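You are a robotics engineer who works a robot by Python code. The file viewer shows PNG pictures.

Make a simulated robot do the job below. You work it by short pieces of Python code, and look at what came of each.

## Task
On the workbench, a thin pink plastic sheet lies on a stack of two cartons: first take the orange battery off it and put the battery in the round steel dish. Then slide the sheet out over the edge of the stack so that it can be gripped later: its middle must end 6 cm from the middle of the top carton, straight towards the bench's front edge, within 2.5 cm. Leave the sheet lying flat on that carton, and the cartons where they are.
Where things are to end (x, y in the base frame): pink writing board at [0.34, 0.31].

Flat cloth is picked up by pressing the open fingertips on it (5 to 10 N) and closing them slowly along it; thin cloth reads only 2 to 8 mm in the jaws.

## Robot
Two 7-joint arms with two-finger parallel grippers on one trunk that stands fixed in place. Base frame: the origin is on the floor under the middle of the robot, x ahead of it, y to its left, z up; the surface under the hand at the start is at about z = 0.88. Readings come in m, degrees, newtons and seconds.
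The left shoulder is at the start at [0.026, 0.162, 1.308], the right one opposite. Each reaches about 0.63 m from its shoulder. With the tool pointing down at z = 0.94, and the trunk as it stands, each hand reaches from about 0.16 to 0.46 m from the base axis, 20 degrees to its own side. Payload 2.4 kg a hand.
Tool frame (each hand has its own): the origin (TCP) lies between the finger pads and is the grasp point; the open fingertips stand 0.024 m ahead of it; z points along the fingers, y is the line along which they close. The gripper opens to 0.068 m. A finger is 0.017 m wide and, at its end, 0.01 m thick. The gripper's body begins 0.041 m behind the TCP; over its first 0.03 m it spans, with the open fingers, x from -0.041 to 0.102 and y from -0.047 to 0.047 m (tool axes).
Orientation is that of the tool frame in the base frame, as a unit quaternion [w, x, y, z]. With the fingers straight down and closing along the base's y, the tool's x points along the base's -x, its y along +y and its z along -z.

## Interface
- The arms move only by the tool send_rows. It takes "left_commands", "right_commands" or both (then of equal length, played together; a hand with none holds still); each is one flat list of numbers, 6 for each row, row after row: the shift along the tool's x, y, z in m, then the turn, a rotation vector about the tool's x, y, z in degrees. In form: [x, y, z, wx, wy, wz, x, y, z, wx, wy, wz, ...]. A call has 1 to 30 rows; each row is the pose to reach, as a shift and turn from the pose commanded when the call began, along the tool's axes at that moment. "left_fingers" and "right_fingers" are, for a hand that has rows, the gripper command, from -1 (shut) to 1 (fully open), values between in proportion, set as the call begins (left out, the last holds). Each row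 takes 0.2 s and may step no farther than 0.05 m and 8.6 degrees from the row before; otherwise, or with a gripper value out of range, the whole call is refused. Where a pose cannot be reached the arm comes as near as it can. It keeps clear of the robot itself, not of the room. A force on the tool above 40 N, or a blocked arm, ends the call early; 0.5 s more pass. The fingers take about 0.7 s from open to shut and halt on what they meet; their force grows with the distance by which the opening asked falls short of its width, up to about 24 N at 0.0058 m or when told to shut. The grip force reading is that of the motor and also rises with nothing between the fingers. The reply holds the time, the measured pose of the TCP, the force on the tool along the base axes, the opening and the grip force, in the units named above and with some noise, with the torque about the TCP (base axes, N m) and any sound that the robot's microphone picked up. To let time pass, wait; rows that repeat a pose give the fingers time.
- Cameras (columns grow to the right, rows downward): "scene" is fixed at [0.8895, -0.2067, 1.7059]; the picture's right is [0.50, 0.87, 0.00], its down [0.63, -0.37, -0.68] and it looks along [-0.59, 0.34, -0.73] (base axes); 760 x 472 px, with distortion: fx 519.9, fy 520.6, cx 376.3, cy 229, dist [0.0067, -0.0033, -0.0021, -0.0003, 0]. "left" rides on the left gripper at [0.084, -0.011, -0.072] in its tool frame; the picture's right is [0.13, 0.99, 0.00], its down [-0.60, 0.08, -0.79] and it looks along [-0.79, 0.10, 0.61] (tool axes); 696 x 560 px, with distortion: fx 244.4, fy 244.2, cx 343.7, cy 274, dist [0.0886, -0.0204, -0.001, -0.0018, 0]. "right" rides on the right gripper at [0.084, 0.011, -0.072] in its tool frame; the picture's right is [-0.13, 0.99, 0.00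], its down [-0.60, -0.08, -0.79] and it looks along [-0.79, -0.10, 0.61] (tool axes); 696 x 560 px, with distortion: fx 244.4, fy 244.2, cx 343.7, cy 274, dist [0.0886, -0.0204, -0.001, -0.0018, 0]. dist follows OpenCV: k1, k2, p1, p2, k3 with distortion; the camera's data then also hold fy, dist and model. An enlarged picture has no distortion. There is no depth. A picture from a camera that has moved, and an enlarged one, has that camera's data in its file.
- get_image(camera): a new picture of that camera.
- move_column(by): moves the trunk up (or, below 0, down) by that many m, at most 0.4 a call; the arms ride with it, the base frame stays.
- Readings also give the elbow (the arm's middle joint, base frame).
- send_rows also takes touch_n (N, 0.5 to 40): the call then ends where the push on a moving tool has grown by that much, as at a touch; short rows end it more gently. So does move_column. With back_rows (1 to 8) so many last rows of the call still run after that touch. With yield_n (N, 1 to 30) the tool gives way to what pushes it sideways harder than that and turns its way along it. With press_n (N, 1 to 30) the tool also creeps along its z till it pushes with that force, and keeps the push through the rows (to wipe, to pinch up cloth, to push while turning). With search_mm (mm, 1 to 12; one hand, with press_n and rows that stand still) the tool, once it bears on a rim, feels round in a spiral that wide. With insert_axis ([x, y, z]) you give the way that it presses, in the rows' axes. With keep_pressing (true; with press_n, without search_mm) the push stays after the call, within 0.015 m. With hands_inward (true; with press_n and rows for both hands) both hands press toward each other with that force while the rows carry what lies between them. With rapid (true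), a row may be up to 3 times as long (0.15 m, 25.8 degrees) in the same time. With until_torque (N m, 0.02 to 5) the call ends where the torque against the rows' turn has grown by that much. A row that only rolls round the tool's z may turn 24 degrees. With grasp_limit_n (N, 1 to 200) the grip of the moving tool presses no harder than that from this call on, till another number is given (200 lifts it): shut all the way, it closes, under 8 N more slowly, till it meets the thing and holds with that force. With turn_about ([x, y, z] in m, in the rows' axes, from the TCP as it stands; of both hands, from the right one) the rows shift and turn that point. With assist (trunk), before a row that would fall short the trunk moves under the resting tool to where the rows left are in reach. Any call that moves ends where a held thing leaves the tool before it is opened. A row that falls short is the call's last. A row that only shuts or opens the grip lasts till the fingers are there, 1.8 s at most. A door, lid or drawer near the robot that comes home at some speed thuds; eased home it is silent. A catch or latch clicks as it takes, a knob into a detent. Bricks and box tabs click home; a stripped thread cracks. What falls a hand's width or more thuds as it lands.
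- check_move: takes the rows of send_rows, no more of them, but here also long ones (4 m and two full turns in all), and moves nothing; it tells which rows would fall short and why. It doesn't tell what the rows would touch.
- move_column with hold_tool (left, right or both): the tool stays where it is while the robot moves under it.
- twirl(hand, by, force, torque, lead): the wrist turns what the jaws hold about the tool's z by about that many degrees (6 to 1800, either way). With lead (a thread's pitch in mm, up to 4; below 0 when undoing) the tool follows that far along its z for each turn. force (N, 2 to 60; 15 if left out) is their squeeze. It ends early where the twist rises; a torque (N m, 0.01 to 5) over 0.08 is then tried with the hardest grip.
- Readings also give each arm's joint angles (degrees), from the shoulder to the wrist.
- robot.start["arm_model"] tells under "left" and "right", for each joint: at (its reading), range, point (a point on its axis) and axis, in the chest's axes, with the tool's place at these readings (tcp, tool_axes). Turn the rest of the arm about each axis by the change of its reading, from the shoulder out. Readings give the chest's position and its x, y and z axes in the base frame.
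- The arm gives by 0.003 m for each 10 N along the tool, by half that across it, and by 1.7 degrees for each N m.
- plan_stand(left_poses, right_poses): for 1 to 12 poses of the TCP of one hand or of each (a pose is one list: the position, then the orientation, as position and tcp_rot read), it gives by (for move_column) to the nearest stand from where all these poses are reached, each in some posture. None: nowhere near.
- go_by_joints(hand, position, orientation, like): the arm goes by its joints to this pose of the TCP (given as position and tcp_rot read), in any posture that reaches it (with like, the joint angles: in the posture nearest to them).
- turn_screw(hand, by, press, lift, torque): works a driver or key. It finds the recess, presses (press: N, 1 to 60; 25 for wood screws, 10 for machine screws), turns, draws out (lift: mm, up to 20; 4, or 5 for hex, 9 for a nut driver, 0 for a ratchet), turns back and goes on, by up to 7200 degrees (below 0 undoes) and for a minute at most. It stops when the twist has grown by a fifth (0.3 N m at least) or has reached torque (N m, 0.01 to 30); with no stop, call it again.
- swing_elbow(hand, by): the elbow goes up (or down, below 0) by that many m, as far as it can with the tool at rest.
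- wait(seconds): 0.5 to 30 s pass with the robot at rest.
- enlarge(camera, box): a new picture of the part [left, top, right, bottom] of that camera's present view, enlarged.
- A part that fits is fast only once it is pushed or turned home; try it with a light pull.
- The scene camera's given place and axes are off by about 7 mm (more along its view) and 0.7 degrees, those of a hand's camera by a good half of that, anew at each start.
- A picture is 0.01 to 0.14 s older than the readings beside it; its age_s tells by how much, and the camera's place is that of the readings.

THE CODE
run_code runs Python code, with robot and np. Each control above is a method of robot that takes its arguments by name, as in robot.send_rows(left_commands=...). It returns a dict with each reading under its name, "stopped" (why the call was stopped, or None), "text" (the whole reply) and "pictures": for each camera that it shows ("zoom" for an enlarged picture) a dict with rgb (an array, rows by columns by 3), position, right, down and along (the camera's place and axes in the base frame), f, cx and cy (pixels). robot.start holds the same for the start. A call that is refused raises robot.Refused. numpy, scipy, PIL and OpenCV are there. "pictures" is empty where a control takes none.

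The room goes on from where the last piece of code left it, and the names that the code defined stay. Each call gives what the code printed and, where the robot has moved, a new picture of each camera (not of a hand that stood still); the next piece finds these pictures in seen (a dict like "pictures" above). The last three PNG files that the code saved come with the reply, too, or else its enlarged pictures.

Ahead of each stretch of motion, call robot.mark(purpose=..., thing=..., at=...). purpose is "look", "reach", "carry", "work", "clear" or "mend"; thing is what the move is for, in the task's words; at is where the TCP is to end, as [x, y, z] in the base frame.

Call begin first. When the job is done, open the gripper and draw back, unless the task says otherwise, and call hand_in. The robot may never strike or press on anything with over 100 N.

Request:
begin()

```text
The code runs in /workdir/runs/start0.
clock: 0.0
left_position: [0.3312, 0.3127, 1.3158]
left_tcp_rot: [-0.001, 0.0, 1.0, -0.001]
left_force: [-0.8, 0.7, -0.7]
left_wrist_torque: [0.0, 0.01, 0.0]
left_finger_gap: 0.0681
left_grasp_force: 0.0
left_joint angles: [-21.7, 127.7, 32.6, 84.4, 123.7, -96.4, 14.6]
left_elbow: [0.1055, 0.3448, 1.4445]
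right_position: [0.3283, 0.0147, 1.3163]
right_tcp_rot: [0.0, 0.001, 1.0, 0.0]
right_force: [0.7, 0.1, -0.1]
right_wrist_torque: [0.02, -0.02, -0.01]
right_finger_gap: 0.068
right_grasp_force: 0.2
right_joint angles: [110.9, 9.7, -73.6, 80.3, -73.3, 111.7, -103.4]
right_elbow: [0.2492, -0.1799, 1.3976]
trunk travel left (down, up): [-0.521, 0.328]
chest position: [0.0108, 0.0025, 1.3075]
chest axes: [[0.9996, -0.0003, -0.029], [0.0002, 1.0, -0.0019], [0.029, 0.0019, 0.9996]]
at 0 s; pictures: scene, right, left
```

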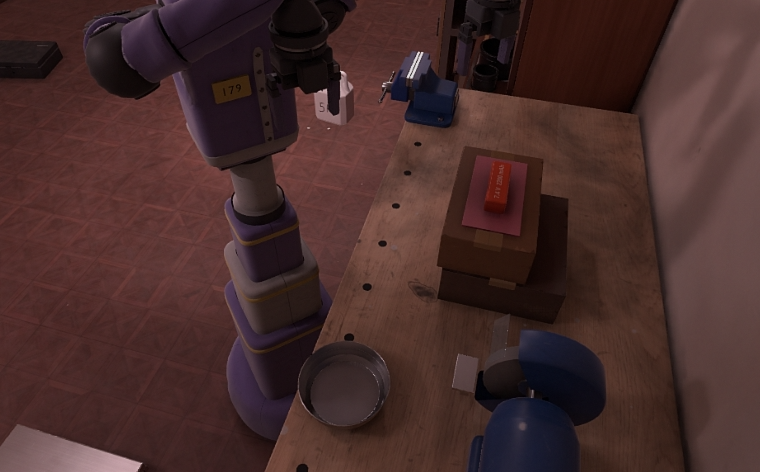

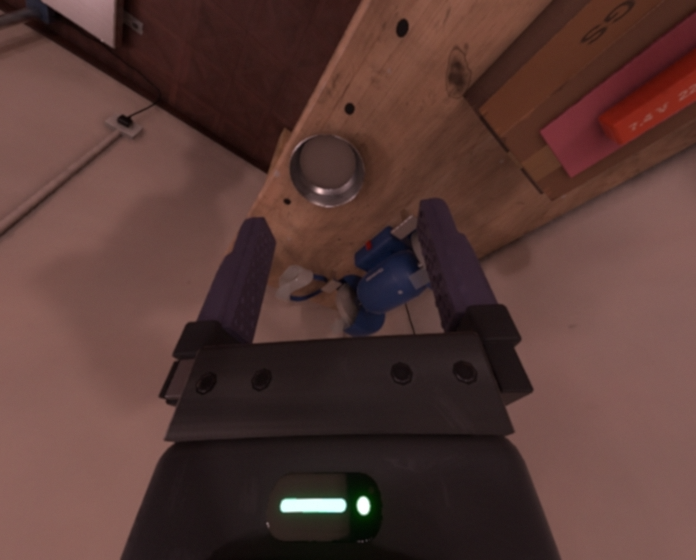

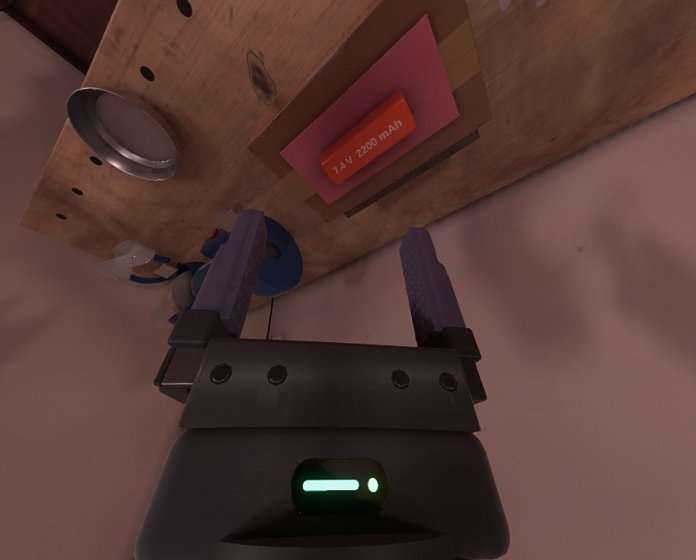

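```python
from PIL import Image
print(robot.start.keys())
for k,v in robot.start['pictures'].items():
    print(k,{a:b for a,b in v.items() if a!='rgb'})
print(robot.start['arm_model'])
z1=robot.enlarge(camera='scene',box=[420,130,600,330])
z2=robot.enlarge(camera='left',box=[230,0,510,240])
z3=robot.enlarge(camera='scene',box=[280,320,420,450])
for z in (z1,z2,z3): print(z['text'], {a:(b if a!='rgb' else b.shape) for a,b in z['pictures']['zoom'].items()})
```

```text
dict_keys(['stopped', 'text', 'clock', 'left_position', 'left_tcp_rot', 'left_force', 'left_wrist_torque', 'left_finger_gap', 'left_grasp_force', 'left_joint angles', 'left_elbow', 'right_position', 'right_tcp_rot', 'right_force', 'right_wrist_torque', 'right_finger_gap', 'right_grasp_force', 'right_joint angles', 'right_elbow', 'trunk travel left (down, up)', 'chest position', 'chest axes', 'pictures', 'arm_model'])
scene {'position': array([ 0.8895, -0.2067,  1.7059]), 'right': array([0.4993, 0.8664, 0.    ]), 'down': array([ 0.6336, -0.3651, -0.6821]), 'along': array([-0.591 ,  0.3406, -0.7313]), 'f': 519.9, 'cx': 376.3, 'cy': 229.0, 'fy': 520.6, 'dist': array([ 0.0067, -0.0033, -0.0021, -0.0003,  0.    ]), 'model': 'radial', 'age_s': 0.104}
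right {'position': array([0.2422, 0.027 , 1.3893]), 'right': array([ 0.1286,  0.9917, -0.0016]), 'down': array([ 0.6057, -0.0774,  0.792 ]), 'along': array([ 0.7853, -0.1029, -0.6106]), 'f': 244.4, 'cx': 343.7, 'cy': 274.0, 'fy': 244.2, 'dist': array([ 0.0886, -0.0204, -0.001 , -0.0018,  0.    ]), 'model': 'radial', 'age_s': 0.083}
left {'position': array([0.2468, 0.2998, 1.388 ]), 'right': array([-0.1288,  0.9917, -0.0015]), 'down': array([0.6028, 0.0794, 0.794 ]), 'along': array([ 0.7874,  0.1013, -0.608 ]), 'f': 244.4, 'cx': 343.7, 'cy': 274.0, 'fy': 244.2, 'dist': array([ 0.0886, -0.0204, -0.001 , -0.0018,  0.    ]), 'model': 'radial', 'age_s': 0.095}
{'left': {'at': [-21.68, 127.68, 32.59, 84.37, 123.73, -96.44, 14.56], 'range': [[-66.0, 170.0], [-23.0, 147.0], [-147.0, 147.0], [2.0, 144.0], [-164.0, 164.0], [-115.0, 115.0], [-172.0, 172.0]], 'point': [[0.0144, 0.0986, 0.0004], [0.0144, 0.1598, 0.0005], [0.0304, 0.2165, 0.0415], [0.0924, 0.3402, 0.1393], [0.1635, 0.344, 0.1641], [0.3072, 0.3064, 0.1857], [0.3091, 0.3066, 0.1307]], 'axis': [[0.0001, -1.0, -0.0019], [0.9308, 0.0007, -0.3654], [-0.2233, -0.7904, -0.5704], [0.2576, 0.5165, -0.8166], [-0.9575, 0.2502, -0.1438], [-0.2512, -0.9679, -0.0115], [-0.0338, -0.0031, 0.9994]], 'slides': [False, False, False, False, False, False, False], 'tcp': [0.3128, 0.3069, 0.0198], 'tool_axes': [[-0.9994, 0.0001, -0.0338], [0.0, 1.0, 0.0031], [0.0338, 0.0031, -0.9994]]}, 'right': {'at': [110.88, 9.74, -73.62, 80.26, -73.32, 111.67, -103.44], 'range': [[-66.0, 170.0], [-23.0, 147.0], [-147.0, 147.0], [2.0, 144.0], [-164.0, 164.0], [-115.0, 115.0], [-172.0, 172.0]], 'point': [[0.0144, -0.1036, 0.0], [0.0144, -0.1647, -0.0001], [0.0804, -0.1769, 0.0254], [0.2356, -0.1806, 0.0933], [0.2736, -0.1254, 0.1278], [0.3043, 0.0102, 0.1846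], [0.306, 0.0103, 0.1297]], 'axis': [[0.0001, -1.0, -0.0019], [0.3604, 0.0018, -0.9328], [0.9194, -0.1697, 0.3549], [-0.3902, -0.2797, 0.8772], [0.2045, 0.9026, 0.3787], [-0.972, 0.2331, -0.0309], [0.0325, 0.003, -0.9995]], 'slides': [False, False, False, False, False, False, False], 'tcp': [0.3097, 0.0107, 0.0187], 'tool_axes': [[-0.9995, 0.0008, -0.0325], [0.0007, 1.0, 0.003], [0.0325, 0.003, -0.9995]]}}
2.37 times; it has an f, cx and cy of its own {'position': array([ 0.8895, -0.2067,  1.7059]), 'right': array([0.4993, 0.8664, 0.    ]), 'down': array([ 0.6336, -0.3651, -0.6821]), 'along': array([-0.591 ,  0.3406, -0.7313]), 'f': 1230.0, 'cx': 63.7, 'cy': 233.4, 'age_s': 0.104, 'rgb': (473, 760, 3)}
2.53 times; it has an f, cx and cy of its own {'position': array([0.2468, 0.2998, 1.388 ]), 'right': array([-0.1288,  0.9917, -0.0015]), 'down': array([0.6028, 0.0794, 0.794 ]), 'along': array([ 0.7874,  0.1013, -0.608 ]), 'f': 618.0, 'cx': 284.9, 'cy': 644.7, 'age_s': 0.095, 'rgb': (562, 696, 3)}
3.63 times; it has an f, cx and cy of its own {'position': array([ 0.8895, -0.2067,  1.7059]), 'right': array([0.4993, 0.8664, 0.    ]), 'down': array([ 0.6336, -0.3651, -0.6821]), 'along': array([-0.591 ,  0.3406, -0.7313]), 'f': 1889.0, 'cx': 475.4, 'cy': -330.5, 'age_s': 0.104, 'rgb': (473, 760, 3)}
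at 0 s; pictures: 002_zoom.png, 003_zoom.png, 004_zoom.png
```

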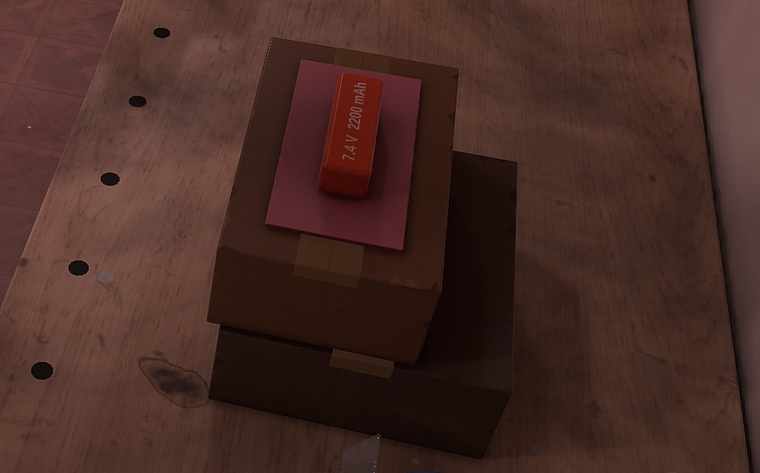

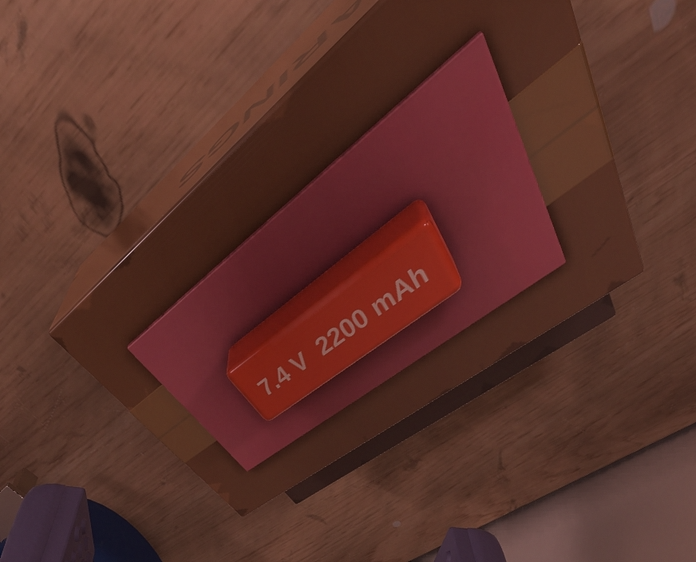

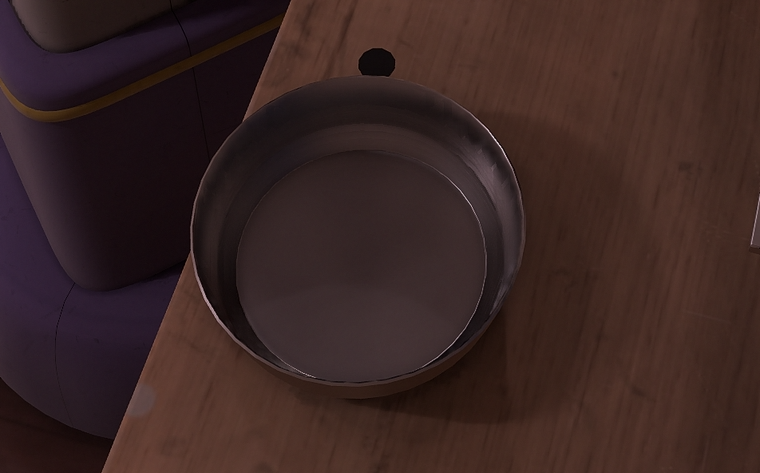

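```python
import cv2
np.set_printoptions(precision=4,suppress=True)
def ray(p,uv):
    u,v=uv
    if 'dist' in p:
        K=np.array([[p['f'],0,p['cx']],[0,p['fy'],p['cy']],[0,0,1]])
        x,y=cv2.undistortPoints(np.array([[[u,v]]],float),K,np.array(p['dist'])).ravel()
    else: x,y=(u-p['cx'])/p['f'],(v-p['cy'])/p['f']
    d=p['along']+x*p['right']+y*p['down']
    return np.array(p['position']),d/np.linalg.norm(d)
def tri(*obs):
    A=np.zeros((3,3));b=np.zeros(3);rs=[ray(p,uv) for p,uv in obs]
    for o,d in rs:
        M=np.eye(3)-np.outer(d,d);A+=M;b+=M@o
    X=np.linalg.solve(A,b)
    return X,[round(float(np.linalg.norm(np.cross(X-o,d))),4) for o,d in rs]
def onz(p,uv,z):
    o,d=ray(p,uv);return o+d*(z-o[2])/d[2]
def proj(p,X):
    d=np.array(X)-p['position'];x,y,z=d@p['right'],d@p['down'],d@p['along']
    if 'dist' in p:
        K=np.array([[p['f'],0,p['cx']],[0,p['fy'],p['cy']],[0,0,1]])
        return cv2.projectPoints(np.array([[x,y,z]]),np.zeros(3),np.zeros(3),K,np.array(p['dist']))[0].ravel()
    return np.array([p['cx']+p['f']*x/z,p['cy']+p['f']*y/z])
S=z1['pictures']['zoom'];L=z2['pictures']['zoom'];SD=z3['pictures']['zoom']
P0=robot.start['pictures']
for n,a,b in [('sA',(301,60),(482,32)),('sB',(421,79),(565,262)),('sC',(403,249),(249,470)),('sD',(266,223),(128,348)),('cB',(459,68),(643,270)),('cC',(441,290),(241,516)),('cD',(218,247),(50,331)),('bA',(340,73),(427,222)),('bB',(382,79),(461,287)),('bC',(367,180),(270,421)),('bD',(322,175),(228,373)),('knot',(175,382),(88,178))]:
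    print(n,*tri((S,a),(L,b)))
z4=robot.enlarge(camera='right',box=[270,90,390,220])
z5=robot.enlarge(camera='left',box=[50,50,200,200])
z6=robot.enlarge(camera='scene',box=[455,150,540,240])
```

```text
sA [0.2815 0.3802 1.0436] [0.0036, 0.0036]
sB [0.3541 0.4497 1.0481] [0.005, 0.005]
sC [0.4966 0.3055 1.0516] [0.0035, 0.0035]
sD [0.4263 0.2339 1.0511] [0.002, 0.002]
cB [0.3542 0.4929 1.0428] [0.0052, 0.0052]
cC [0.5384 0.3038 1.0495] [0.0028, 0.0028]
cD [0.4251 0.1919 1.0466] [0.0015, 0.0015]
bA [0.3384 0.3709 1.0746] [0.0042, 0.0042]
bB [0.3617 0.3944 1.0759] [0.0044, 0.0044]
bC [0.4443 0.3126 1.0736] [0.0051, 0.0051]
bD [0.4214 0.2882 1.0705] [0.004, 0.004]
knot [0.4069 0.1805 0.8677] [0.0013, 0.0013]
at 0 s; pictures: 005_zoom.png, 006_zoom.png, 007_zoom.png
```

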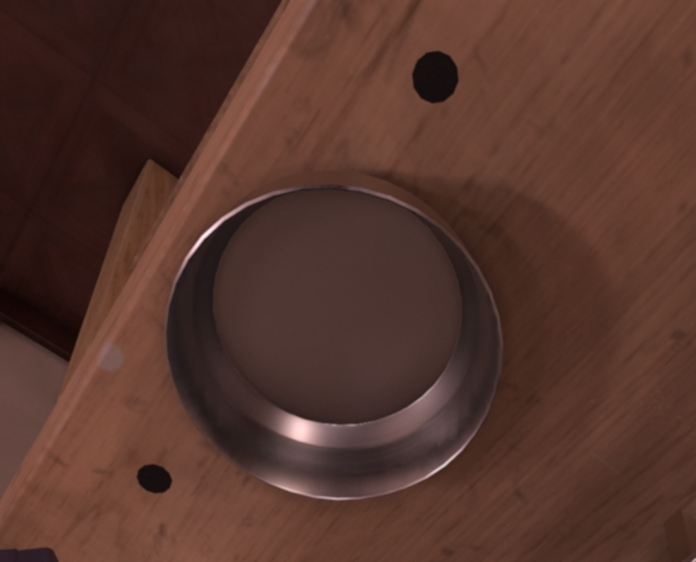

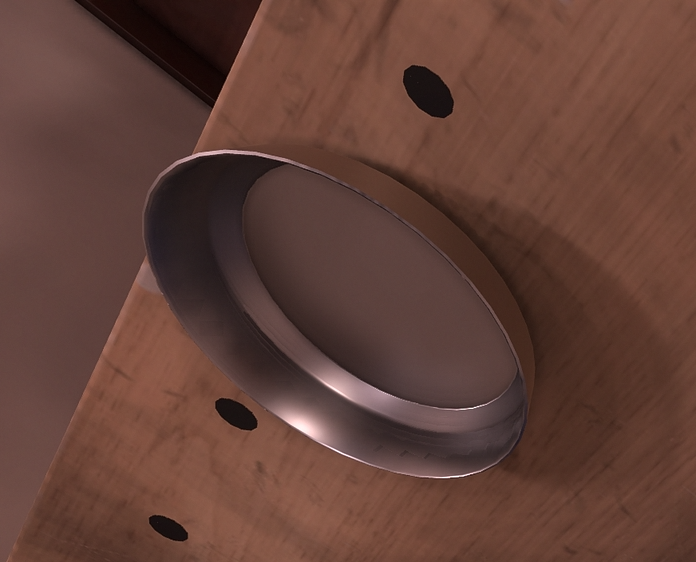

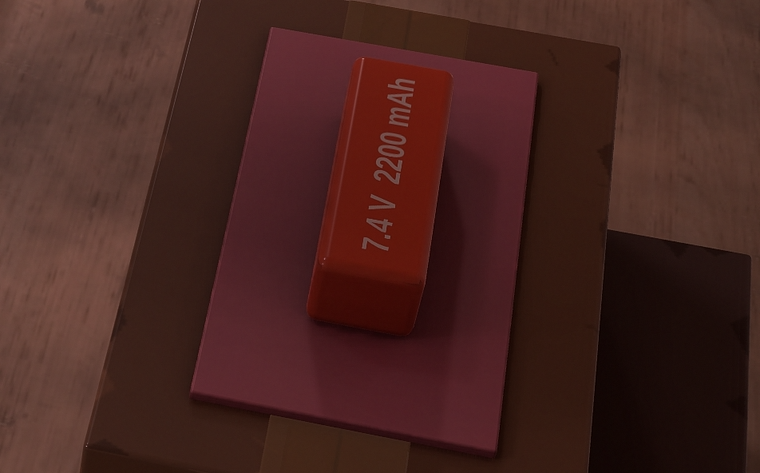

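```python
RD=z4['pictures']['zoom'];LD=z5['pictures']['zoom'];SB=z6['pictures']['zoom']
R=robot.enlarge(camera='right',box=[380,0,696,230])['pictures']['zoom']
S2=robot.enlarge(camera='scene',box=[250,120,480,472])['pictures']['zoom']
L2=robot.enlarge(camera='left',box=[0,0,300,250])['pictures']['zoom']
```

```text
at 0 s; pictures: 008_zoom.png, 009_zoom.png, 010_zoom.png
```

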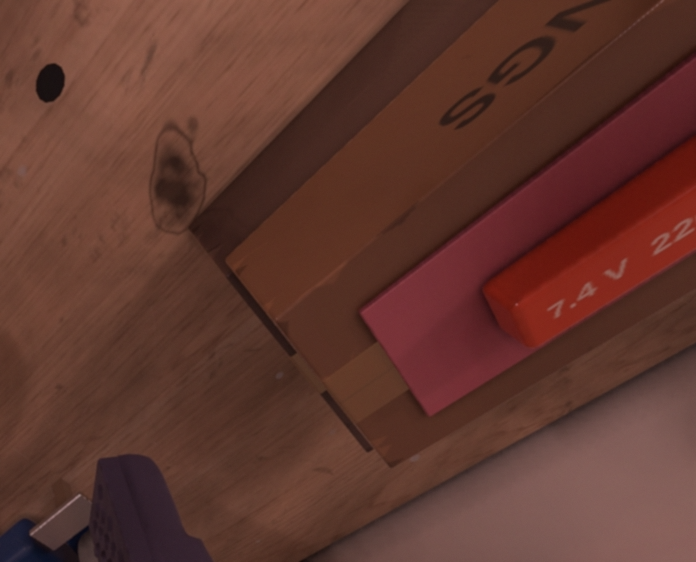

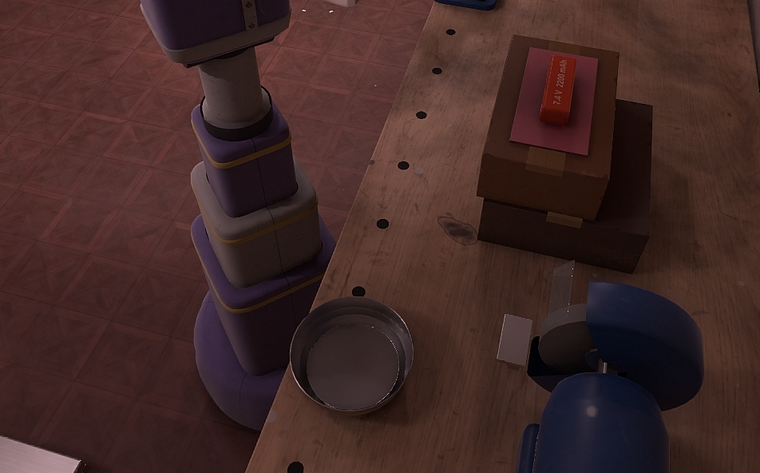

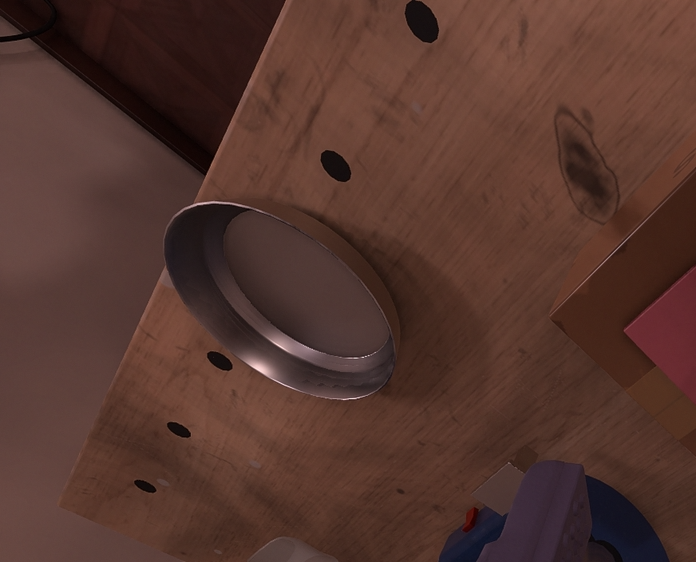

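```python
from scipy.optimize import least_squares
from scipy.spatial.transform import Rotation as Rot
pts={
'sA':[('s',S,(301,60)),('s',SB,(272,28)),('l',L,(482,33))],
'sB':[('s',S,(421,79)),('s',SB,(537,72)),('l',L,(565,262))],
'sC':[('s',S,(403,248)),('s',SB,(497,451)),('l',L,(249,470)),('r',R,(430,415))],
'sD':[('s',S,(266,223)),('s',SB,(191,393)),('l',L,(128,348)),('r',R,(362,313))],
'cB':[('s',S,(459,68)),('s',SB,(620,47)),('l',L,(643,270))],
'cC':[('s',S,(441,290)),('l',L,(241,516)),('r',R,(390,466))],
'cD':[('s',S,(218,247)),('l',L,(50,331)),('r',R,(277,320))],
'h1':[('s',S,(42,370.5)),('s',S2,(382.5,223.5)),('l',L2,(422,21)),('r',R,(50,82))],
'h2':[('s',SD,(377,63)),('l',LD,(428,91)),('r',RD,(435,76.5))],
'h4':[('s',S2,(295,468)),('l',LD,(236,414)),('r',RD,(154.5,478.5))],
'b2':[('s',S,(209,398)),('r',R,(190,228))],
}
names=list(pts)
def adj(p,c):
    q=dict(p);Rm=Rot.from_rotvec(c[3:]).as_matrix()
    q['position']=p['position']+c[:3]
    for k in('right','down','along'):q[k]=Rm@p[k]
    return q
X0=np.array([tri(*[(p,uv) for _,p,uv in pts[n]])[0] for n in names])
def res(x):
    cs={'s':x[:6],'l':x[6:12],'r':x[12:18]};X=x[20:].reshape(-1,3);r=[]
    for n,Xi in zip(names,X):
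        for c,p,uv in pts[n]: r+=list((proj(adj(p,cs[c]),Xi)-uv)/max(1.2,p['f']/1000))
        if n[0] in 'hb': r.append((Xi[2]-x[18])/0.0005)
        if n[0]=='s': r.append((Xi[2]-x[19])/0.0005)
        if n[0]=='c': r.append((Xi[2]-x[19]+0.003)/0.0015)
    for c,s in(('s',1),('l',.6),('r',.6)):
        r+=list(cs[c][:3]/(0.005*s))+list(cs[c][3:]/np.radians(0.5*s))
    return np.array(r)
sol=least_squares(res,np.r_[np.zeros(18),0.88,1.05,X0.ravel()],x_scale=0.01)
x=sol.x;print(sol.cost,x[:18].reshape(3,6),x[18:20])
CS={'s':x[:6],'l':x[6:12],'r':x[12:18]};XX=dict(zip(names,x[20:].reshape(-1,3)));zb,zs=x[18:20]
for n in names:print(n,XX[n])
XX['cA']=onz(adj(S,CS['s']),(273,37),zs-0.003);print('cA',XX['cA'])
print('sheet mid',np.mean([XX['s'+k] for k in 'ABCD'],0),'carton mid',np.mean([XX['c'+k] for k in 'ABCD'],0))
d=XX['h1']-XX['h4'];print('bench dir',np.degrees(np.arctan2(d[1],d[0])),np.linalg.norm(d))
for a,b in[('sA','sD'),('sB','sC'),('sB','sA'),('sC','sD'),('cA','cD'),('cB','cC'),('cB','cA'),('cC','cD')]:
    d=XX[a]-XX[b];print(a,b,np.degrees(np.arctan2(d[1],d[0])),np.linalg.norm(d))
bat=[]
for a,b in[((357,58),(429,222)),((453,72),(463,287)),((424,284),(271,423)),((320,263),(227,373))]:
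    X,e=tri((adj(SB,CS['s']),a),(adj(L,CS['l']),b));bat.append(X);print(X,e)
bat=np.array(bat);print(bat.mean(0));d=(bat[0]+bat[1]-bat[2]-bat[3])/2;print(np.degrees(np.arctan2(d[1],d[0])),np.linalg.norm(d),np.linalg.norm(bat[0]-bat[1]),np.linalg.norm(bat[2]-bat[3]))
rim=[('s',SD,[(191,235),(360,75),(525,225),(350,383),(215,313),(470,113),(245,118),(480,330)]),('r',RD,[(166,330),(325,185),(502,345),(340,498),(205,234),(450,458)]),('l',LD,[(144,225),(225,151),(527,410),(450,477),(375,468),(180,161)])]
flo=[('s',SD,[(236,265),(362,150),(486,260),(455,186),(440,358),(285,362)]),('r',RD,[(213,300),(462,305),(340,424),(432,385)]),('l',LD,[(243,215),(450,408),(340,368),(505,395)])]
for obs in(rim,flo):
    def f(v):return [np.linalg.norm(onz(adj(p,CS[c]),uv,v[2])[:2]-v[:2])-v[3] for c,p,us in obs for uv in us]
    s=least_squares(f,[0.43,0,0.92,0.07]);print(s.x,np.abs(s.fun).max())
```

```text
11.32065821804876 [[-0.0024  0.0025  0.0004  0.0095  0.0104 -0.0012]
 [-0.0024  0.0024  0.0017 -0.0034  0.0022  0.0016]
 [ 0.0033 -0.0033 -0.0018  0.0023 -0.0018 -0.0044]] [0.8876 1.0628]
sA [0.2786 0.3804 1.0628]
sB [0.3487 0.4498 1.0629]
sC [0.4885 0.3096 1.0628]
sD [0.4186 0.2395 1.0629]
cB [0.3488 0.4916 1.0586]
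cC [0.5298 0.308  1.0592]
cD [0.4178 0.1979 1.0592]
h1 [0.336  0.0962 0.8874]
h2 [0.4202 0.0114 0.8876]
h4 [ 0.5887 -0.1583  0.8877]
b2 [0.4297 0.2014 0.8877]
cA [0.2384 0.3811 1.0598]
sheet mid [0.3836 0.3448 1.0629] carton mid [0.3837 0.3446 1.0592]
bench dir 134.7983765711453 0.3586830259996194
sA sD 134.8123331879226 0.1986307639966395
sB sC 134.91623989473038 0.197973522298217
sB sA 44.681033491699814 0.0986228398319438
sC sD 45.06216095561261 0.09898252599651963
cA cD 134.40207245230022 0.2563720733365201
cB cC 134.58758543969938 0.257797209041166
cB cA 45.02592557366199 0.1562084761414978
cC cD 44.50310346648754 0.1570299688377037
[0.3329 0.3729 1.0896] [0.0008, 0.0008]
[0.356  0.3968 1.0896] [0.0002, 0.0002]
[0.4361 0.3178 1.0892] [0.0008, 0.0008]
[0.4112 0.2932 1.0896] [0.0001, 0.0001]
[0.3841 0.3452 1.0895]
134.90466499087333 0.11212157073436393 0.03321884335738933 0.03496991052490338
[ 0.5111 -0.0445  0.929   0.0741] 0.0011907972434352099
[ 0.5117 -0.0449  0.8899  0.0576] 0.0009898422660596234
at 0 s; pictures: none, as the robot has not moved
```

```python
def Rdown(yaw,tilt=0):
    # tilt>0: fingers lean away from the robot (toward tool -x)
    return Rot.from_euler('z',yaw,degrees=True)*Rot.from_matrix(np.diag([-1,1,-1.]))*Rot.from_euler('y',-tilt,degrees=True)
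def quat(r): q=r.as_quat();return [float(q[3]),*map(float,q[:3])]
def fromq(q): return Rot.from_quat([*q[1:],q[0]])
print(Rdown(-45,20).as_matrix())
for hand in('left','right'):
  for tilt in(0,10,20,30):
    g=[0.384,0.345,1.09]+quat(Rdown(-45,tilt)); g2=[0.384,0.345,1.15]+quat(Rdown(-45,tilt))
    for yaw in(-45,-25,0):
        d=[0.511,-0.045,0.915]+quat(Rdown(yaw,tilt))
        out=[]
        for ps in([g],[d],[g,g2,d]):
            r=robot.plan_stand(**{hand+'_poses':ps});out.append(r.get('by'))
        print(hand,tilt,yaw,out)
print(r)
```

```text
[[-0.6645  0.7071  0.2418]
 [ 0.6645  0.7071 -0.2418]
 [-0.342   0.     -0.9397]]
left 0 -45 [-0.1, None, None]
left 0 -25 [-0.1, None, None]
left 0 0 [-0.1, None, None]
left 10 -45 [-0.1, None, None]
left 10 -25 [-0.1, None, None]
left 10 0 [-0.1, None, None]
left 20 -45 [-0.1, None, None]
left 20 -25 [-0.1, None, None]
left 20 0 [-0.1, None, None]
left 30 -45 [-0.1, -0.2, -0.2]
left 30 -25 [-0.1, -0.2, -0.2]
left 30 0 [-0.1, -0.2, -0.2]
right 0 -45 [None, None, None]
right 0 -25 [None, None, None]
right 0 0 [None, None, None]
right 10 -45 [None, None, None]
right 10 -25 [None, None, None]
right 10 0 [None, None, None]
right 20 -45 [None, None, None]
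right 20 -25 [None, -0.3, None]
right 20 0 [None, -0.3, None]
right 30 -45 [None, -0.3, None]
right 30 -25 [None, -0.3, None]
right 30 0 [None, -0.3, None]
{'stopped': None, 'text': 'by: None', 'by': None, 'pictures': {}}
at 0 s; pictures: scene
```

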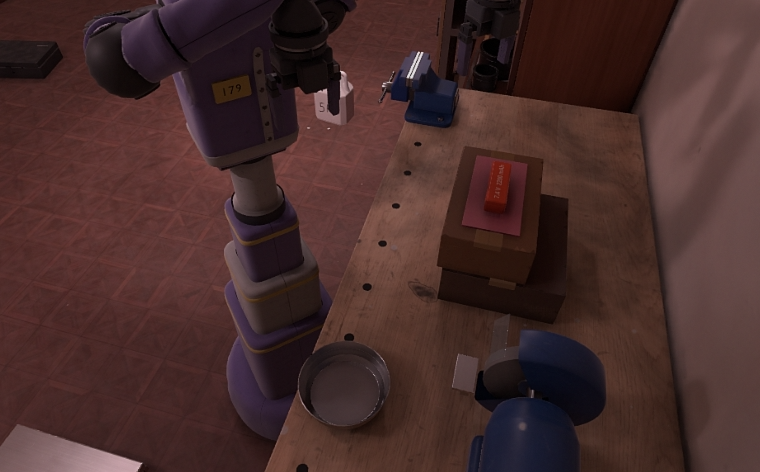

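```python
AM=robot.start['arm_model']
def fk(hand,q,cp,ca):
    m=AM[hand];Rm=np.eye(3);t=np.zeros(3);P=[]
    for i in range(7):
        p=np.array(m['point'][i]);a=np.array(m['axis'][i]);a=a/np.linalg.norm(a)
        P.append(Rm@p+t)
        Ri=Rot.from_rotvec(a*np.radians(q[i]-m['at'][i])).as_matrix()
        t=t+Rm@(p-Ri@p);Rm=Rm@Ri
    C=np.array(ca).T
    return C@(Rm@m['tcp']+t)+cp, C@Rm@np.array(m['tool_axes']).T, np.array([C@p+cp for p in P])
st=robot.start;cp0=np.array(st['chest position']);ca0=st['chest axes']
print(fk('left',st['left_joint angles'],cp0,ca0))
print(fk('right',st['right_joint angles'],cp0,ca0))
def ik(hand,pos,rot,q0,cp,ca=ca0,w=0.0003):
    rg=np.array(AM[hand]['range'])
    def f(q):
        p,Rm,_=fk(hand,q,cp,ca)
        return np.r_[(p-pos)*10,(Rot.from_matrix(Rm)*rot.inv()).as_rotvec()*2,(q-q0)*w]
    s=least_squares(f,np.clip(q0,rg[:,0]+1.1,rg[:,1]-1.1),bounds=(rg[:,0]+1,rg[:,1]-1))
    return s.x,np.linalg.norm(s.fun[:3])/10,np.degrees(np.linalg.norm(s.fun[3:6])/2)
for tilt in(25,30,35,40):
    g=[0.384,0.345,1.09]+quat(Rdown(135,-tilt)); g2=[0.384,0.345,1.15]+quat(Rdown(135,-tilt))
    for yaw in(135,157):
        d=[0.506,-0.043,0.912]+quat(Rdown(yaw,-tilt));d2=[0.506,-0.043,0.99]+quat(Rdown(yaw,-tilt))
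        print(tilt,yaw,[robot.plan_stand(left_poses=ps)['by'] for ps in([g],[d],[g,g2,d,d2])])
```

```text
(array([0.3242, 0.3092, 1.3176]), array([[-1.    ,  0.0002,  0.0051],
       [ 0.0002,  1.    ,  0.0019],
       [-0.0051,  0.0019, -1.    ]]), array([[0.0252, 0.1011, 1.3073],
       [0.0252, 0.1623, 1.3073],
       [0.0425, 0.2191, 1.3477],
       [0.1073, 0.3429, 1.4435],
       [0.1791, 0.3466, 1.4661],
       [0.3234, 0.3089, 1.4836],
       [0.3237, 0.3091, 1.4285]]))
(array([0.3206, 0.0133, 1.3173]), array([[-1.    ,  0.0002,  0.0037],
       [ 0.0002,  1.    ,  0.0005],
       [-0.0037,  0.0005, -1.    ]]), array([[ 0.0252, -0.1011,  1.3073],
       [ 0.0252, -0.1622,  1.3073],
       [ 0.0919, -0.1743,  1.3309],
       [ 0.249 , -0.1778,  1.3944],
       [ 0.2879, -0.1225,  1.4277],
       [ 0.32  ,  0.0132,  1.4833],
       [ 0.3201,  0.0132,  1.4284]]))
25 135 [-0.1, None, None]
25 157 [-0.1, -0.2, None]
30 135 [-0.1, -0.2, -0.2]
30 157 [-0.1, -0.2, None]
35 135 [-0.1, -0.2, -0.2]
35 157 [-0.1, -0.2, None]
40 135 [-0.1, -0.2, -0.2]
40 157 [-0.1, -0.2, None]
at 0 s; pictures: scene
```

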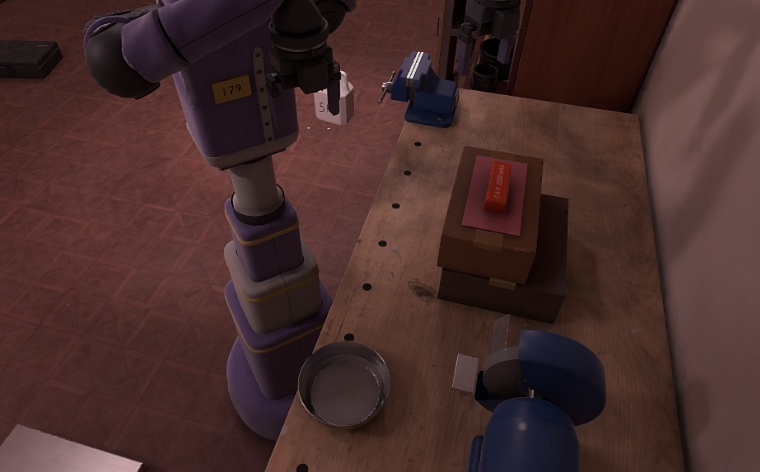

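```python
def simulate(wps,q0,n=8,hand='left',verbose=True):
    q=np.array(q0,float);out=[]
    for a,b in zip(wps[:-1],wps[1:]):
        a=np.array(a,float);b=np.array(b,float)
        for s in np.linspace(0,1,n+1)[1:]:
            w=a+(b-a)*s;cp=cp0+[0.005,0.002,w[5]]
            q,e,er=ik(hand,w[:3],Rdown(w[3],w[4]),q,cp)
            out.append((w,q,e,er,fk(hand,q,cp,ca0)[2]))
            if verbose and (e>0.002 or s in(0.5,1)):print(np.round(w,3),np.round(q),round(e,4),round(er,1),'elb',np.round(out[-1][4][3],2),'wr',np.round(out[-1][4][5],2))
    return out
for dz in(-0.2,):
  for tilt in(30,35):
    print('---',dz,tilt)
    o=simulate([[.331,.313,1.316,0,0,0],[.36,.37,1.37,135,-tilt,0],[.36,.37,1.17,135,-tilt,dz],[.38,.349,1.09,135,-tilt,dz],[.38,.349,1.14,135,-tilt,dz],[.48,.05,1.13,140,-tilt,dz],[.506,-.042,1.0,150,-tilt,dz],[.506,-.042,.915,150,-tilt,dz]],st['left_joint angles'])
```

```text
--- -0.2 30
[  0.346   0.342   1.343  67.5   -15.      0.   ] [ -35.  138.   27.   48.  143. -110.   59.] 0.0 0.0 elb [0.16 0.32 1.44] wr [0.36 0.38 1.5 ]
[  0.36   0.37   1.37 135.   -30.     0.  ] [-18. 129.  16.  56. 152. -89. 120.] 0.0 0.0 elb [0.11 0.34 1.45] wr [0.3  0.43 1.51]
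[  0.36   0.37   1.27 135.   -30.    -0.1 ] [-18. 129.  16.  56. 152. -89. 120.] 0.0 0.0 elb [0.11 0.34 1.35] wr [0.3  0.43 1.41]
[  0.36   0.37   1.17 135.   -30.    -0.2 ] [-18. 129.  16.  56. 152. -89. 120.] 0.0 0.0 elb [0.11 0.34 1.25] wr [0.3  0.43 1.31]
[  0.37   0.36   1.13 135.   -30.    -0.2 ] [-18. 126.  14.  66. 150. -79. 123.] 0.0 0.0 elb [0.1  0.35 1.24] wr [0.31 0.42 1.27]
[  0.38    0.349   1.09  135.    -30.     -0.2  ] [-20. 124.  13.  74. 148. -70. 124.] 0.0 0.0 elb [0.1  0.36 1.23] wr [0.32 0.41 1.23]
[  0.38    0.349   1.115 135.    -30.     -0.2  ] [-20. 126.  14.  69. 150. -75. 124.] 0.0 0.0 elb [0.11 0.35 1.23] wr [0.32 0.41 1.26]
[  0.38    0.349   1.14  135.    -30.     -0.2  ] [-20. 129.  16.  64. 152. -80. 123.] 0.0 0.0 elb [0.11 0.35 1.24] wr [0.32 0.41 1.28]
[  0.43    0.199   1.135 137.5   -30.     -0.2  ] [-27. 146.  25.  78. 156. -60. 145.] 0.0 0.0 elb [0.15 0.29 1.28] wr [0.37 0.26 1.28]
[  0.467   0.087   1.131 139.375 -30.     -0.2  ] [-54. 146.  70.  73. 123. -66. 171.] 0.0163 5.5 elb [0.21 0.28 1.22] wr [0.4  0.17 1.27]
[  0.48   0.05   1.13 140.   -30.    -0.2 ] [-58. 146.  74.  75. 121. -61. 171.] 0.0353 10.8 elb [0.22 0.28 1.21] wr [0.4  0.16 1.25]
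[  0.483   0.039   1.114 141.25  -30.     -0.2  ] [-60. 146.  73.  76. 121. -58. 171.] 0.0399 12.6 elb [0.22 0.28 1.2 ] wr [0.4  0.16 1.24]
[  0.486   0.027   1.098 142.5   -30.     -0.2  ] [-62. 146.  73.  77. 121. -54. 171.] 0.045 14.5 elb [0.22 0.28 1.2 ] wr [0.41 0.15 1.22]
[  0.49    0.016   1.081 143.75  -30.     -0.2  ] [-64. 146.  72.  78. 120. -51. 171.] 0.0505 16.4 elb [0.23 0.28 1.19] wr [0.41 0.15 1.2 ]
[  0.493   0.004   1.065 145.    -30.     -0.2  ] [-65. 146.  70.  80. 122. -47. 171.] 0.0572 18.2 elb [0.23 0.28 1.18] wr [0.41 0.15 1.18]
[  0.496  -0.007   1.049 146.25  -30.     -0.2  ] [-65. 146.  67.  82. 123. -42. 171.] 0.0653 19.8 elb [0.23 0.28 1.18] wr [0.41 0.15 1.17]
[  0.5    -0.019   1.032 147.5   -30.     -0.2  ] [-65. 146.  63.  84. 125. -37. 171.] 0.0745 21.3 elb [0.23 0.28 1.18] wr [0.4  0.15 1.15]
[  0.503  -0.03    1.016 148.75  -30.     -0.2  ] [-65. 146.  61.  86. 127. -33. 171.] 0.0848 22.8 elb [0.23 0.28 1.18] wr [0.4  0.15 1.14]
[  0.506  -0.042   1.    150.    -30.     -0.2  ] [-65. 146.  58.  88. 129. -28. 171.] 0.0963 24.1 elb [0.23 0.28 1.18] wr [0.4  0.14 1.13]
[  0.506  -0.042   0.989 150.    -30.     -0.2  ] [-65. 146.  56.  89. 129. -27. 171.] 0.0986 23.9 elb [0.23 0.28 1.18] wr [0.4  0.15 1.12]
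[  0.506  -0.042   0.979 150.    -30.     -0.2  ] [-65. 146.  55.  89. 129. -25. 171.] 0.1011 23.6 elb [0.23 0.28 1.18] wr [0.39 0.15 1.11]
[  0.506  -0.042   0.968 150.    -30.     -0.2  ] [-65. 146.  53.  90. 130. -24. 171.] 0.1039 23.3 elb [0.23 0.28 1.18] wr [0.39 0.15 1.1 ]
[  0.506  -0.042   0.958 150.    -30.     -0.2  ] [-65. 146.  52.  91. 130. -22. 171.] 0.1071 23.1 elb [0.23 0.28 1.18] wr [0.39 0.15 1.1 ]
[  0.506  -0.042   0.947 150.    -30.     -0.2  ] [-65. 146.  51.  92. 130. -21. 171.] 0.1105 22.8 elb [0.23 0.28 1.18] wr [0.39 0.15 1.09]
[  0.506  -0.042   0.936 150.    -30.     -0.2  ] [-65. 146.  49.  93. 130. -19. 171.] 0.1142 22.5 elb [0.23 0.28 1.18] wr [0.39 0.15 1.09]
[  0.506  -0.042   0.926 150.    -30.     -0.2  ] [-65. 146.  48.  93. 130. -18. 171.] 0.1182 22.2 elb [0.23 0.28 1.17] wr [0.38 0.15 1.08]
[  0.506  -0.042   0.915 150.    -30.     -0.2  ] [-65. 146.  47.  94. 131. -17. 171.] 0.1224 22.0 elb [0.23 0.28 1.17] wr [0.38 0.15 1.07]
--- -0.2 35
[  0.346   0.342   1.343  67.5   -17.5     0.   ] [ -37.  138.   27.   44.  145. -112.   57.] 0.0 0.0 elb [0.16 0.31 1.44] wr [0.36 0.39 1.5 ]
[  0.36   0.37   1.37 135.   -35.     0.  ] [-16. 126.  16.  58. 152. -86. 121.] 0.0 0.0 elb [0.1  0.35 1.44] wr [0.29 0.44 1.51]
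[  0.36   0.37   1.27 135.   -35.    -0.1 ] [-16. 126.  16.  58. 152. -86. 121.] 0.0 0.0 elb [0.1  0.35 1.34] wr [0.29 0.44 1.41]
[  0.36   0.37   1.17 135.   -35.    -0.2 ] [-16. 126.  16.  58. 152. -86. 121.] 0.0 0.0 elb [0.1  0.35 1.24] wr [0.29 0.44 1.31]
[  0.37   0.36   1.13 135.   -35.    -0.2 ] [-15. 122.  14.  68. 150. -77. 122.] 0.0 0.0 elb [0.09 0.36 1.23] wr [0.3  0.43 1.27]
[  0.38    0.349   1.09  135.    -35.     -0.2  ] [-18. 120.  13.  75. 148. -68. 123.] 0.0 0.0 elb [0.1  0.37 1.22] wr [0.31 0.42 1.23]
[  0.38    0.349   1.115 135.    -35.     -0.2  ] [-18. 123.  15.  71. 150. -73. 123.] 0.0 0.0 elb [0.1  0.36 1.23] wr [0.31 0.42 1.25]
[  0.38    0.349   1.14  135.    -35.     -0.2  ] [-18. 125.  16.  66. 152. -77. 123.] 0.0 0.0 elb [0.1  0.36 1.23] wr [0.31 0.42 1.28]
[  0.43    0.199   1.135 137.5   -35.     -0.2  ] [-25. 143.  23.  82. 158. -54. 144.] 0.0 0.0 elb [0.14 0.3  1.27] wr [0.36 0.26 1.27]
[  0.467   0.087   1.131 139.375 -35.     -0.2  ] [-51. 146.  64.  76. 127. -59. 171.] 0.0104 3.9 elb [0.2  0.28 1.23] wr [0.39 0.17 1.26]
[  0.48   0.05   1.13 140.   -35.    -0.2 ] [-56. 146.  71.  76. 123. -56. 171.] 0.0283 9.2 elb [0.21 0.28 1.21] wr [0.4  0.16 1.25]
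[  0.483   0.039   1.114 141.25  -35.     -0.2  ] [-58. 146.  70.  78. 123. -53. 171.] 0.0332 11.1 elb [0.22 0.28 1.21] wr [0.4  0.15 1.23]
[  0.486   0.027   1.098 142.5   -35.     -0.2  ] [-61. 146.  70.  79. 122. -49. 171.] 0.0385 13.1 elb [0.22 0.28 1.2 ] wr [0.4  0.15 1.21]
[  0.49    0.016   1.081 143.75  -35.     -0.2  ] [-63. 146.  70.  79. 122. -46. 171.] 0.0441 15.1 elb [0.23 0.28 1.19] wr [0.41 0.15 1.2 ]
[  0.493   0.004   1.065 145.    -35.     -0.2  ] [-65. 146.  69.  81. 122. -42. 171.] 0.0508 16.9 elb [0.23 0.28 1.18] wr [0.41 0.15 1.18]
[  0.496  -0.007   1.049 146.25  -35.     -0.2  ] [-65. 146.  66.  83. 124. -37. 171.] 0.0592 18.5 elb [0.23 0.28 1.18] wr [0.41 0.15 1.16]
[  0.5    -0.019   1.032 147.5   -35.     -0.2  ] [-65. 146.  62.  85. 125. -33. 171.] 0.0689 20.0 elb [0.23 0.28 1.18] wr [0.4  0.14 1.15]
[  0.503  -0.03    1.016 148.75  -35.     -0.2  ] [-65. 146.  60.  87. 127. -28. 171.] 0.0798 21.5 elb [0.23 0.28 1.18] wr [0.4  0.14 1.13]
[  0.506  -0.042   1.    150.    -35.     -0.2  ] [-65. 146.  57.  89. 128. -24. 171.] 0.0919 22.8 elb [0.23 0.28 1.18] wr [0.4  0.14 1.12]
[  0.506  -0.042   0.989 150.    -35.     -0.2  ] [-65. 146.  55.  90. 129. -23. 171.] 0.0943 22.5 elb [0.23 0.28 1.18] wr [0.39 0.15 1.11]
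[  0.506  -0.042   0.979 150.    -35.     -0.2  ] [-65. 146.  54.  90. 129. -21. 171.] 0.0971 22.2 elb [0.23 0.28 1.18] wr [0.39 0.15 1.11]
[  0.506  -0.042   0.968 150.    -35.     -0.2  ] [-65. 146.  53.  91. 129. -20. 171.] 0.1001 22.0 elb [0.23 0.28 1.18] wr [0.39 0.15 1.1 ]
[  0.506  -0.042   0.958 150.    -35.     -0.2  ] [-65. 146.  51.  92. 130. -18. 171.] 0.1035 21.7 elb [0.23 0.28 1.18] wr [0.39 0.15 1.09]
[  0.506  -0.042   0.947 150.    -35.     -0.2  ] [-65. 146.  50.  93. 130. -17. 171.] 0.1071 21.4 elb [0.23 0.28 1.18] wr [0.38 0.15 1.09]
[  0.506  -0.042   0.936 150.    -35.     -0.2  ] [-65. 146.  48.  93. 130. -15. 171.] 0.111 21.1 elb [0.23 0.28 1.18] wr [0.38 0.15 1.08]
[  0.506  -0.042   0.926 150.    -35.     -0.2  ] [-65. 146.  47.  94. 130. -14. 171.] 0.1152 20.8 elb [0.23 0.28 1.17] wr [0.38 0.15 1.08]
[  0.506  -0.042   0.915 150.    -35.     -0.2  ] [-65. 146.  46.  95. 130. -13. 171.] 0.1196 20.5 elb [0.23 0.28 1.17] wr [0.38 0.15 1.07]
at 0 s; pictures: none, as the robot has not moved
```

```python
rng=np.random.default_rng(0);rg=np.array(AM['left']['range'])
def sols(pos,rot,dz,n=40,hand='left'):
    out=[]
    for i in range(n):
        q0=rng.uniform(rg[:,0],rg[:,1]);cp=cp0+[0.005,0.002,dz]
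        q,e,er=ik(hand,np.array(pos),rot,q0,cp,w=0.00005)
        out.append((e,er,q,fk(hand,q,cp,ca0)[2]))
    return sorted(out,key=lambda t:t[0])
for nm,pos,rot in[('dish',[.506,-.042,.915],Rdown(140,-32)),('grasp',[.38,.349,1.09],Rdown(135,-32))]:
    print(nm)
    for e,er,q,P in sols(pos,rot,-0.2)[:18]:print(round(e,4),round(er,1),np.round(q),np.round(P[3],2),np.round(P[5],2))
```

```text
dish
0.0 0.0 [  62.   -8.  -32.   51. -150.   76.   -9.] [0.25 0.12 1.01] [0.44 0.01 1.06]
0.0 0.0 [  67.   -2.  -48.   51. -136.   71.   -2.] [0.25 0.14 1.03] [0.44 0.01 1.06]
0.0 0.0 [  61.   -9.  -28.   51. -154.   77.  -10.] [0.24 0.11 1.01] [0.44 0.01 1.06]
0.0 0.0 [ 105.   -6. -142.   51.  -38.   30.   -5.] [0.27 0.12 1.14] [0.44 0.01 1.06]
0.0 0.0 [ 58. -22.  -0.  51.   1. -80. 156.] [0.23 0.07 1.01] [0.44 0.01 1.06]
0.0 0.0 [  59.  -14.  -18.   51. -163.   79.  -15.] [0.24 0.1  1.01] [0.44 0.01 1.06]
0.0 0.0 [ 88.   4. -99.  51. -92.  49.   9.] [0.27 0.16 1.09] [0.44 0.01 1.06]
0.0 0.0 [ 62.  -8. -31.  51.  29. -76. 171.] [0.25 0.12 1.01] [0.44 0.01 1.06]
0.0 0.0 [ 62.  -8. -31.  51.  29. -76. 171.] [0.25 0.12 1.01] [0.44 0.01 1.06]
0.0 0.0 [ 106.   -7. -146.   51.  -31.   29.   -8.] [0.26 0.12 1.14] [0.44 0.01 1.06]
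0.0 0.0 [  92.    3. -107.   51.  -83.   45.    9.] [0.27 0.15 1.1 ] [0.44 0.01 1.06]
0.0 0.0 [ 85.   4. -92.  51. -98.  52.   9.] [0.27 0.16 1.08] [0.44 0.01 1.06]
0.0 0.0 [ 106.   -7. -146.   51.  -31.   29.   -8.] [0.26 0.12 1.14] [0.44 0.01 1.06]
0.0 0.0 [  94.    3. -112.   51.  -78.   43.    8.] [0.27 0.15 1.11] [0.44 0.01 1.06]
0.0001 0.0 [  88.    4.  -98.   51.   87.  -50. -171.] [0.27 0.16 1.09] [0.44 0.01 1.06]
0.0005 0.3 [ 105.   -7. -146.   50.  149.  -30.  171.] [0.26 0.12 1.14] [0.44 0.02 1.06]
0.0157 3.1 [ 86. -21. 146.   3.  46.  56. -26.] [0.26 0.09 1.06] [0.46 0.01 1.06]
0.0157 3.1 [ 86. -21. 125.   3.  67.  57. -27.] [0.26 0.1  1.07] [0.46 0.01 1.06]
grasp
0.0 0.0 [115.  74. -91.  74. 112. -89. 140.] [0.11 0.39 1.14] [0.32 0.41 1.23]
0.0 0.0 [113.  74. -88.  74. -68.  90. -40.] [0.12 0.39 1.14] [0.32 0.41 1.23]
0.0 0.0 [ 127.    5.  107.   74. -101.  -98.   64.] [0.23 0.21 1.24] [0.32 0.41 1.23]
0.0 0.0 [ 126.   73. -106.   74.  -63.   86.  -42.] [0.11 0.39 1.15] [0.32 0.41 1.23]
0.0 0.0 [118.  74. -95.  74. -67.  88. -41.] [0.11 0.39 1.15] [0.32 0.41 1.23]
0.0 0.0 [ 80.  68. -40.  74. -84. 102. -37.] [0.14 0.38 1.11] [0.32 0.41 1.23]
0.0 0.0 [-21. 145. -19.  74.  11.  65. -83.] [0.13 0.31 1.28] [0.32 0.41 1.23]
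0.0 0.0 [-18. 131.  -0.  74. 163. -66. 114.] [0.11 0.35 1.25] [0.32 0.41 1.23]
0.0 0.0 [ 112.    3.   87.   74.  -81. -114.   64.] [0.25 0.2  1.19] [0.32 0.41 1.23]
0.0 0.0 [  69.   58.  -14.   74.   81. -114.  143.] [0.16 0.36 1.08] [0.32 0.41 1.23]
0.0 0.0 [101.  73. -72.  74. -73.  93. -39.] [0.12 0.39 1.13] [0.32 0.41 1.23]
0.0 0.0 [ 141.   12.  127.   74.   58.   82. -110.] [0.19 0.23 1.27] [0.32 0.41 1.23]
0.0 0.0 [ 153.   67. -146.   74.  -48.   76.  -48.] [0.1  0.38 1.19] [0.32 0.41 1.23]
0.0 0.0 [ 69.  58. -14.  74. -99. 114. -37.] [0.16 0.36 1.08] [0.32 0.41 1.23]
0.0 0.0 [-21. 145. -18.  74.   9.  65. -83.] [0.12 0.31 1.27] [0.32 0.41 1.23]
0.0 0.0 [  75.   66.  -31.   74.   91. -106.  143.] [0.14 0.38 1.1 ] [0.32 0.41 1.23]
0.0 0.0 [ 153.   67. -146.   74.  -48.   76.  -48.] [0.1  0.38 1.19] [0.32 0.41 1.23]
0.0 0.0 [ 121.    3.   99.   74.   87.  104. -116.] [0.24 0.2  1.22] [0.32 0.41 1.23]
at 0 s; pictures: none, as the robot has not moved
```

```python
RG=Rdown(135,-30);zt=RG.as_matrix()[:,2];print(zt)
G=np.array([0.380,0.349,1.092]);PRE=G-0.085*zt;print(PRE)
qpre,e,er=ik('left',PRE,RG,np.array([113,74,-88,74,-68,90,-40.]),cp0+[.005,.002,-.2]);print(qpre,e)
dz=-0.2
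o=simulate([[*PRE,135,-30,dz],[*G,135,-30,dz],[.38,.349,1.14,135,-30,dz],[.47,.07,1.12,135,-30,dz],[.506,-.042,1.0,135,-30,dz],[.506,-.042,.915,135,-30,dz],[.48,-.02,1.0,135,-30,dz],[.43,.12,1.14,110,-20,dz],[.395,.357,1.14,45,0,dz],[.395,.357,1.085,45,0,dz],[.35,.315,1.085,45,0,dz]],qpre)
cur={'left':(np.array(st['left_position']),fromq(st['left_tcp_rot'])),'right':(np.array(st['right_position']),fromq(st['right_tcp_rot']))}
def upd(r):
    for h in('left','right'):cur[h]=(np.array(r[h+'_position']),fromq(r[h+'_tcp_rot']))
def rows(hand,poses):
    p0,r0=cur[hand];out=[]
    for p,r in poses: out+=list(r0.inv().apply(np.array(p)-p0))+list((r0.inv()*r).as_rotvec(degrees=True))
    return [float(v) for v in out]
def line(hand,p,r,n,ease=True):
    p0,r0=cur[hand];rv=(r0.inv()*r).as_rotvec();out=[]
    for s in np.linspace(0,1,n+1)[1:]:
        if ease:s=s*s*(3-2*s)
        out.append((p0+(np.array(p)-p0)*s,r0*Rot.from_rotvec(rv*s)))
    return out
RP=[0.30,-0.20,1.316]
print(robot.check_move(right_commands=rows('right',line('right',RP,cur['right'][1],8)))['text'])
```

```text
[ 0.3536 -0.3536 -0.866 ]
[0.3499 0.3791 1.1656]
[126.7939  67.1654 -86.0219  57.4702 -72.8695 108.8163 -44.4448] 1.654473728009639e-05
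[  0.365   0.364   1.129 135.    -30.     -0.2  ] [121.  71. -87.  67. -70. 100. -41.] 0.0 0.0 elb [0.12 0.38 1.16] wr [0.31 0.42 1.27]
[  0.38    0.349   1.092 135.    -30.     -0.2  ] [115.  72. -89.  73. -69.  91. -40.] 0.0 0.0 elb [0.12 0.38 1.15] wr [0.32 0.41 1.24]
[  0.38    0.349   1.116 135.    -30.     -0.2  ] [118.  70. -88.  69. -70.  96. -39.] 0.0 0.0 elb [0.13 0.38 1.16] wr [0.32 0.41 1.26]
[  0.38    0.349   1.14  135.    -30.     -0.2  ] [121.  66. -88.  64. -70. 100. -40.] 0.0 0.0 elb [0.13 0.37 1.17] wr [0.32 0.41 1.28]
[  0.425   0.21    1.13  135.    -30.     -0.2  ] [117.  53. -89.  79. -70.  85. -15.] 0.0 0.0 elb [0.18 0.34 1.18] wr [0.37 0.27 1.27]
[  0.47   0.07   1.12 135.   -30.    -0.2 ] [114.  27. -90.  67. -73.  77.  -3.] 0.0 0.0 elb [0.24 0.25 1.19] wr [0.41 0.13 1.26]
[  0.488   0.014   1.06  135.    -30.     -0.2  ] [107.  17. -93.  62. -78.  68.   1.] 0.0 0.0 elb [0.26 0.21 1.17] wr [0.43 0.07 1.2 ]
[  0.506  -0.042   1.    135.    -30.     -0.2  ] [ 99.   3. -96.  46. -80.  61.  -2.] 0.0 0.0 elb [0.27 0.15 1.13] wr [0.45 0.02 1.14]
[  0.506  -0.042   0.958 135.    -30.     -0.2  ] [ 94.   3. -98.  47. -83.  56.  -1.] 0.0 0.0 elb [0.27 0.15 1.11] wr [0.45 0.02 1.1 ]
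[  0.506  -0.042   0.915 135.    -30.     -0.2  ] [ 88.   2. -99.  45. -84.  51.  -3.] 0.0 0.0 elb [0.27 0.15 1.09] wr [0.45 0.02 1.06]
[  0.493  -0.031   0.958 135.    -30.     -0.2  ] [ 95.   9. -99.  59. -85.  55.   5.] 0.0 0.0 elb [0.27 0.18 1.12] wr [0.43 0.03 1.1 ]
[  0.48  -0.02   1.   135.   -30.    -0.2 ] [101.  14. -98.  67. -83.  59.   8.] 0.0 0.0 elb [0.27 0.2  1.14] wr [0.42 0.04 1.14]
[  0.455   0.05    1.07  122.5   -25.     -0.2  ] [109.  26. -92.  70. -72.  76. -12.] 0.0 0.0 elb [0.25 0.24 1.17] wr [0.42 0.11 1.22]
[  0.43   0.12   1.14 110.   -20.    -0.2 ] [117.  30. -88.  60. -66.  97. -34.] 0.0 0.0 elb [0.23 0.26 1.2 ] wr [0.41 0.17 1.3 ]
[  0.412   0.238   1.14   77.5   -10.     -0.2  ] [121.  34. -98.  43. -69. 114. -88.] 0.0 0.0 elb [0.22 0.28 1.21] wr [0.42 0.27 1.3 ]
[ 0.395  0.357  1.14  45.     0.    -0.2  ] [ 126.   38. -114.   30.  -75.  113. -146.] 0.0 0.0 elb [0.2  0.29 1.21] wr [0.4  0.36 1.31]
[ 0.395  0.357  1.112 45.     0.    -0.2  ] [ 126.   45. -114.   43.  -74.  108. -139.] 0.0 0.0 elb [0.19 0.32 1.2 ] wr [0.4  0.36 1.28]
[ 0.395  0.357  1.085 45.     0.    -0.2  ] [ 124.   49. -114.   52.  -74.  104. -135.] 0.0 0.0 elb [0.18 0.33 1.19] wr [0.4  0.36 1.25]
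[ 0.372  0.336  1.085 45.     0.    -0.2  ] [ 128.   56. -114.   69.  -74.  104. -125.] 0.0 0.0 elb [0.16 0.35 1.19] wr [0.37 0.34 1.25]
[ 0.35   0.315  1.085 45.     0.    -0.2  ] [ 132.   61. -114.   82.  -73.  105. -116.] 0.0 0.0 elb [0.14 0.36 1.19] wr [0.35 0.32 1.25]
every row is in reach
at 0 s; pictures: scene
```

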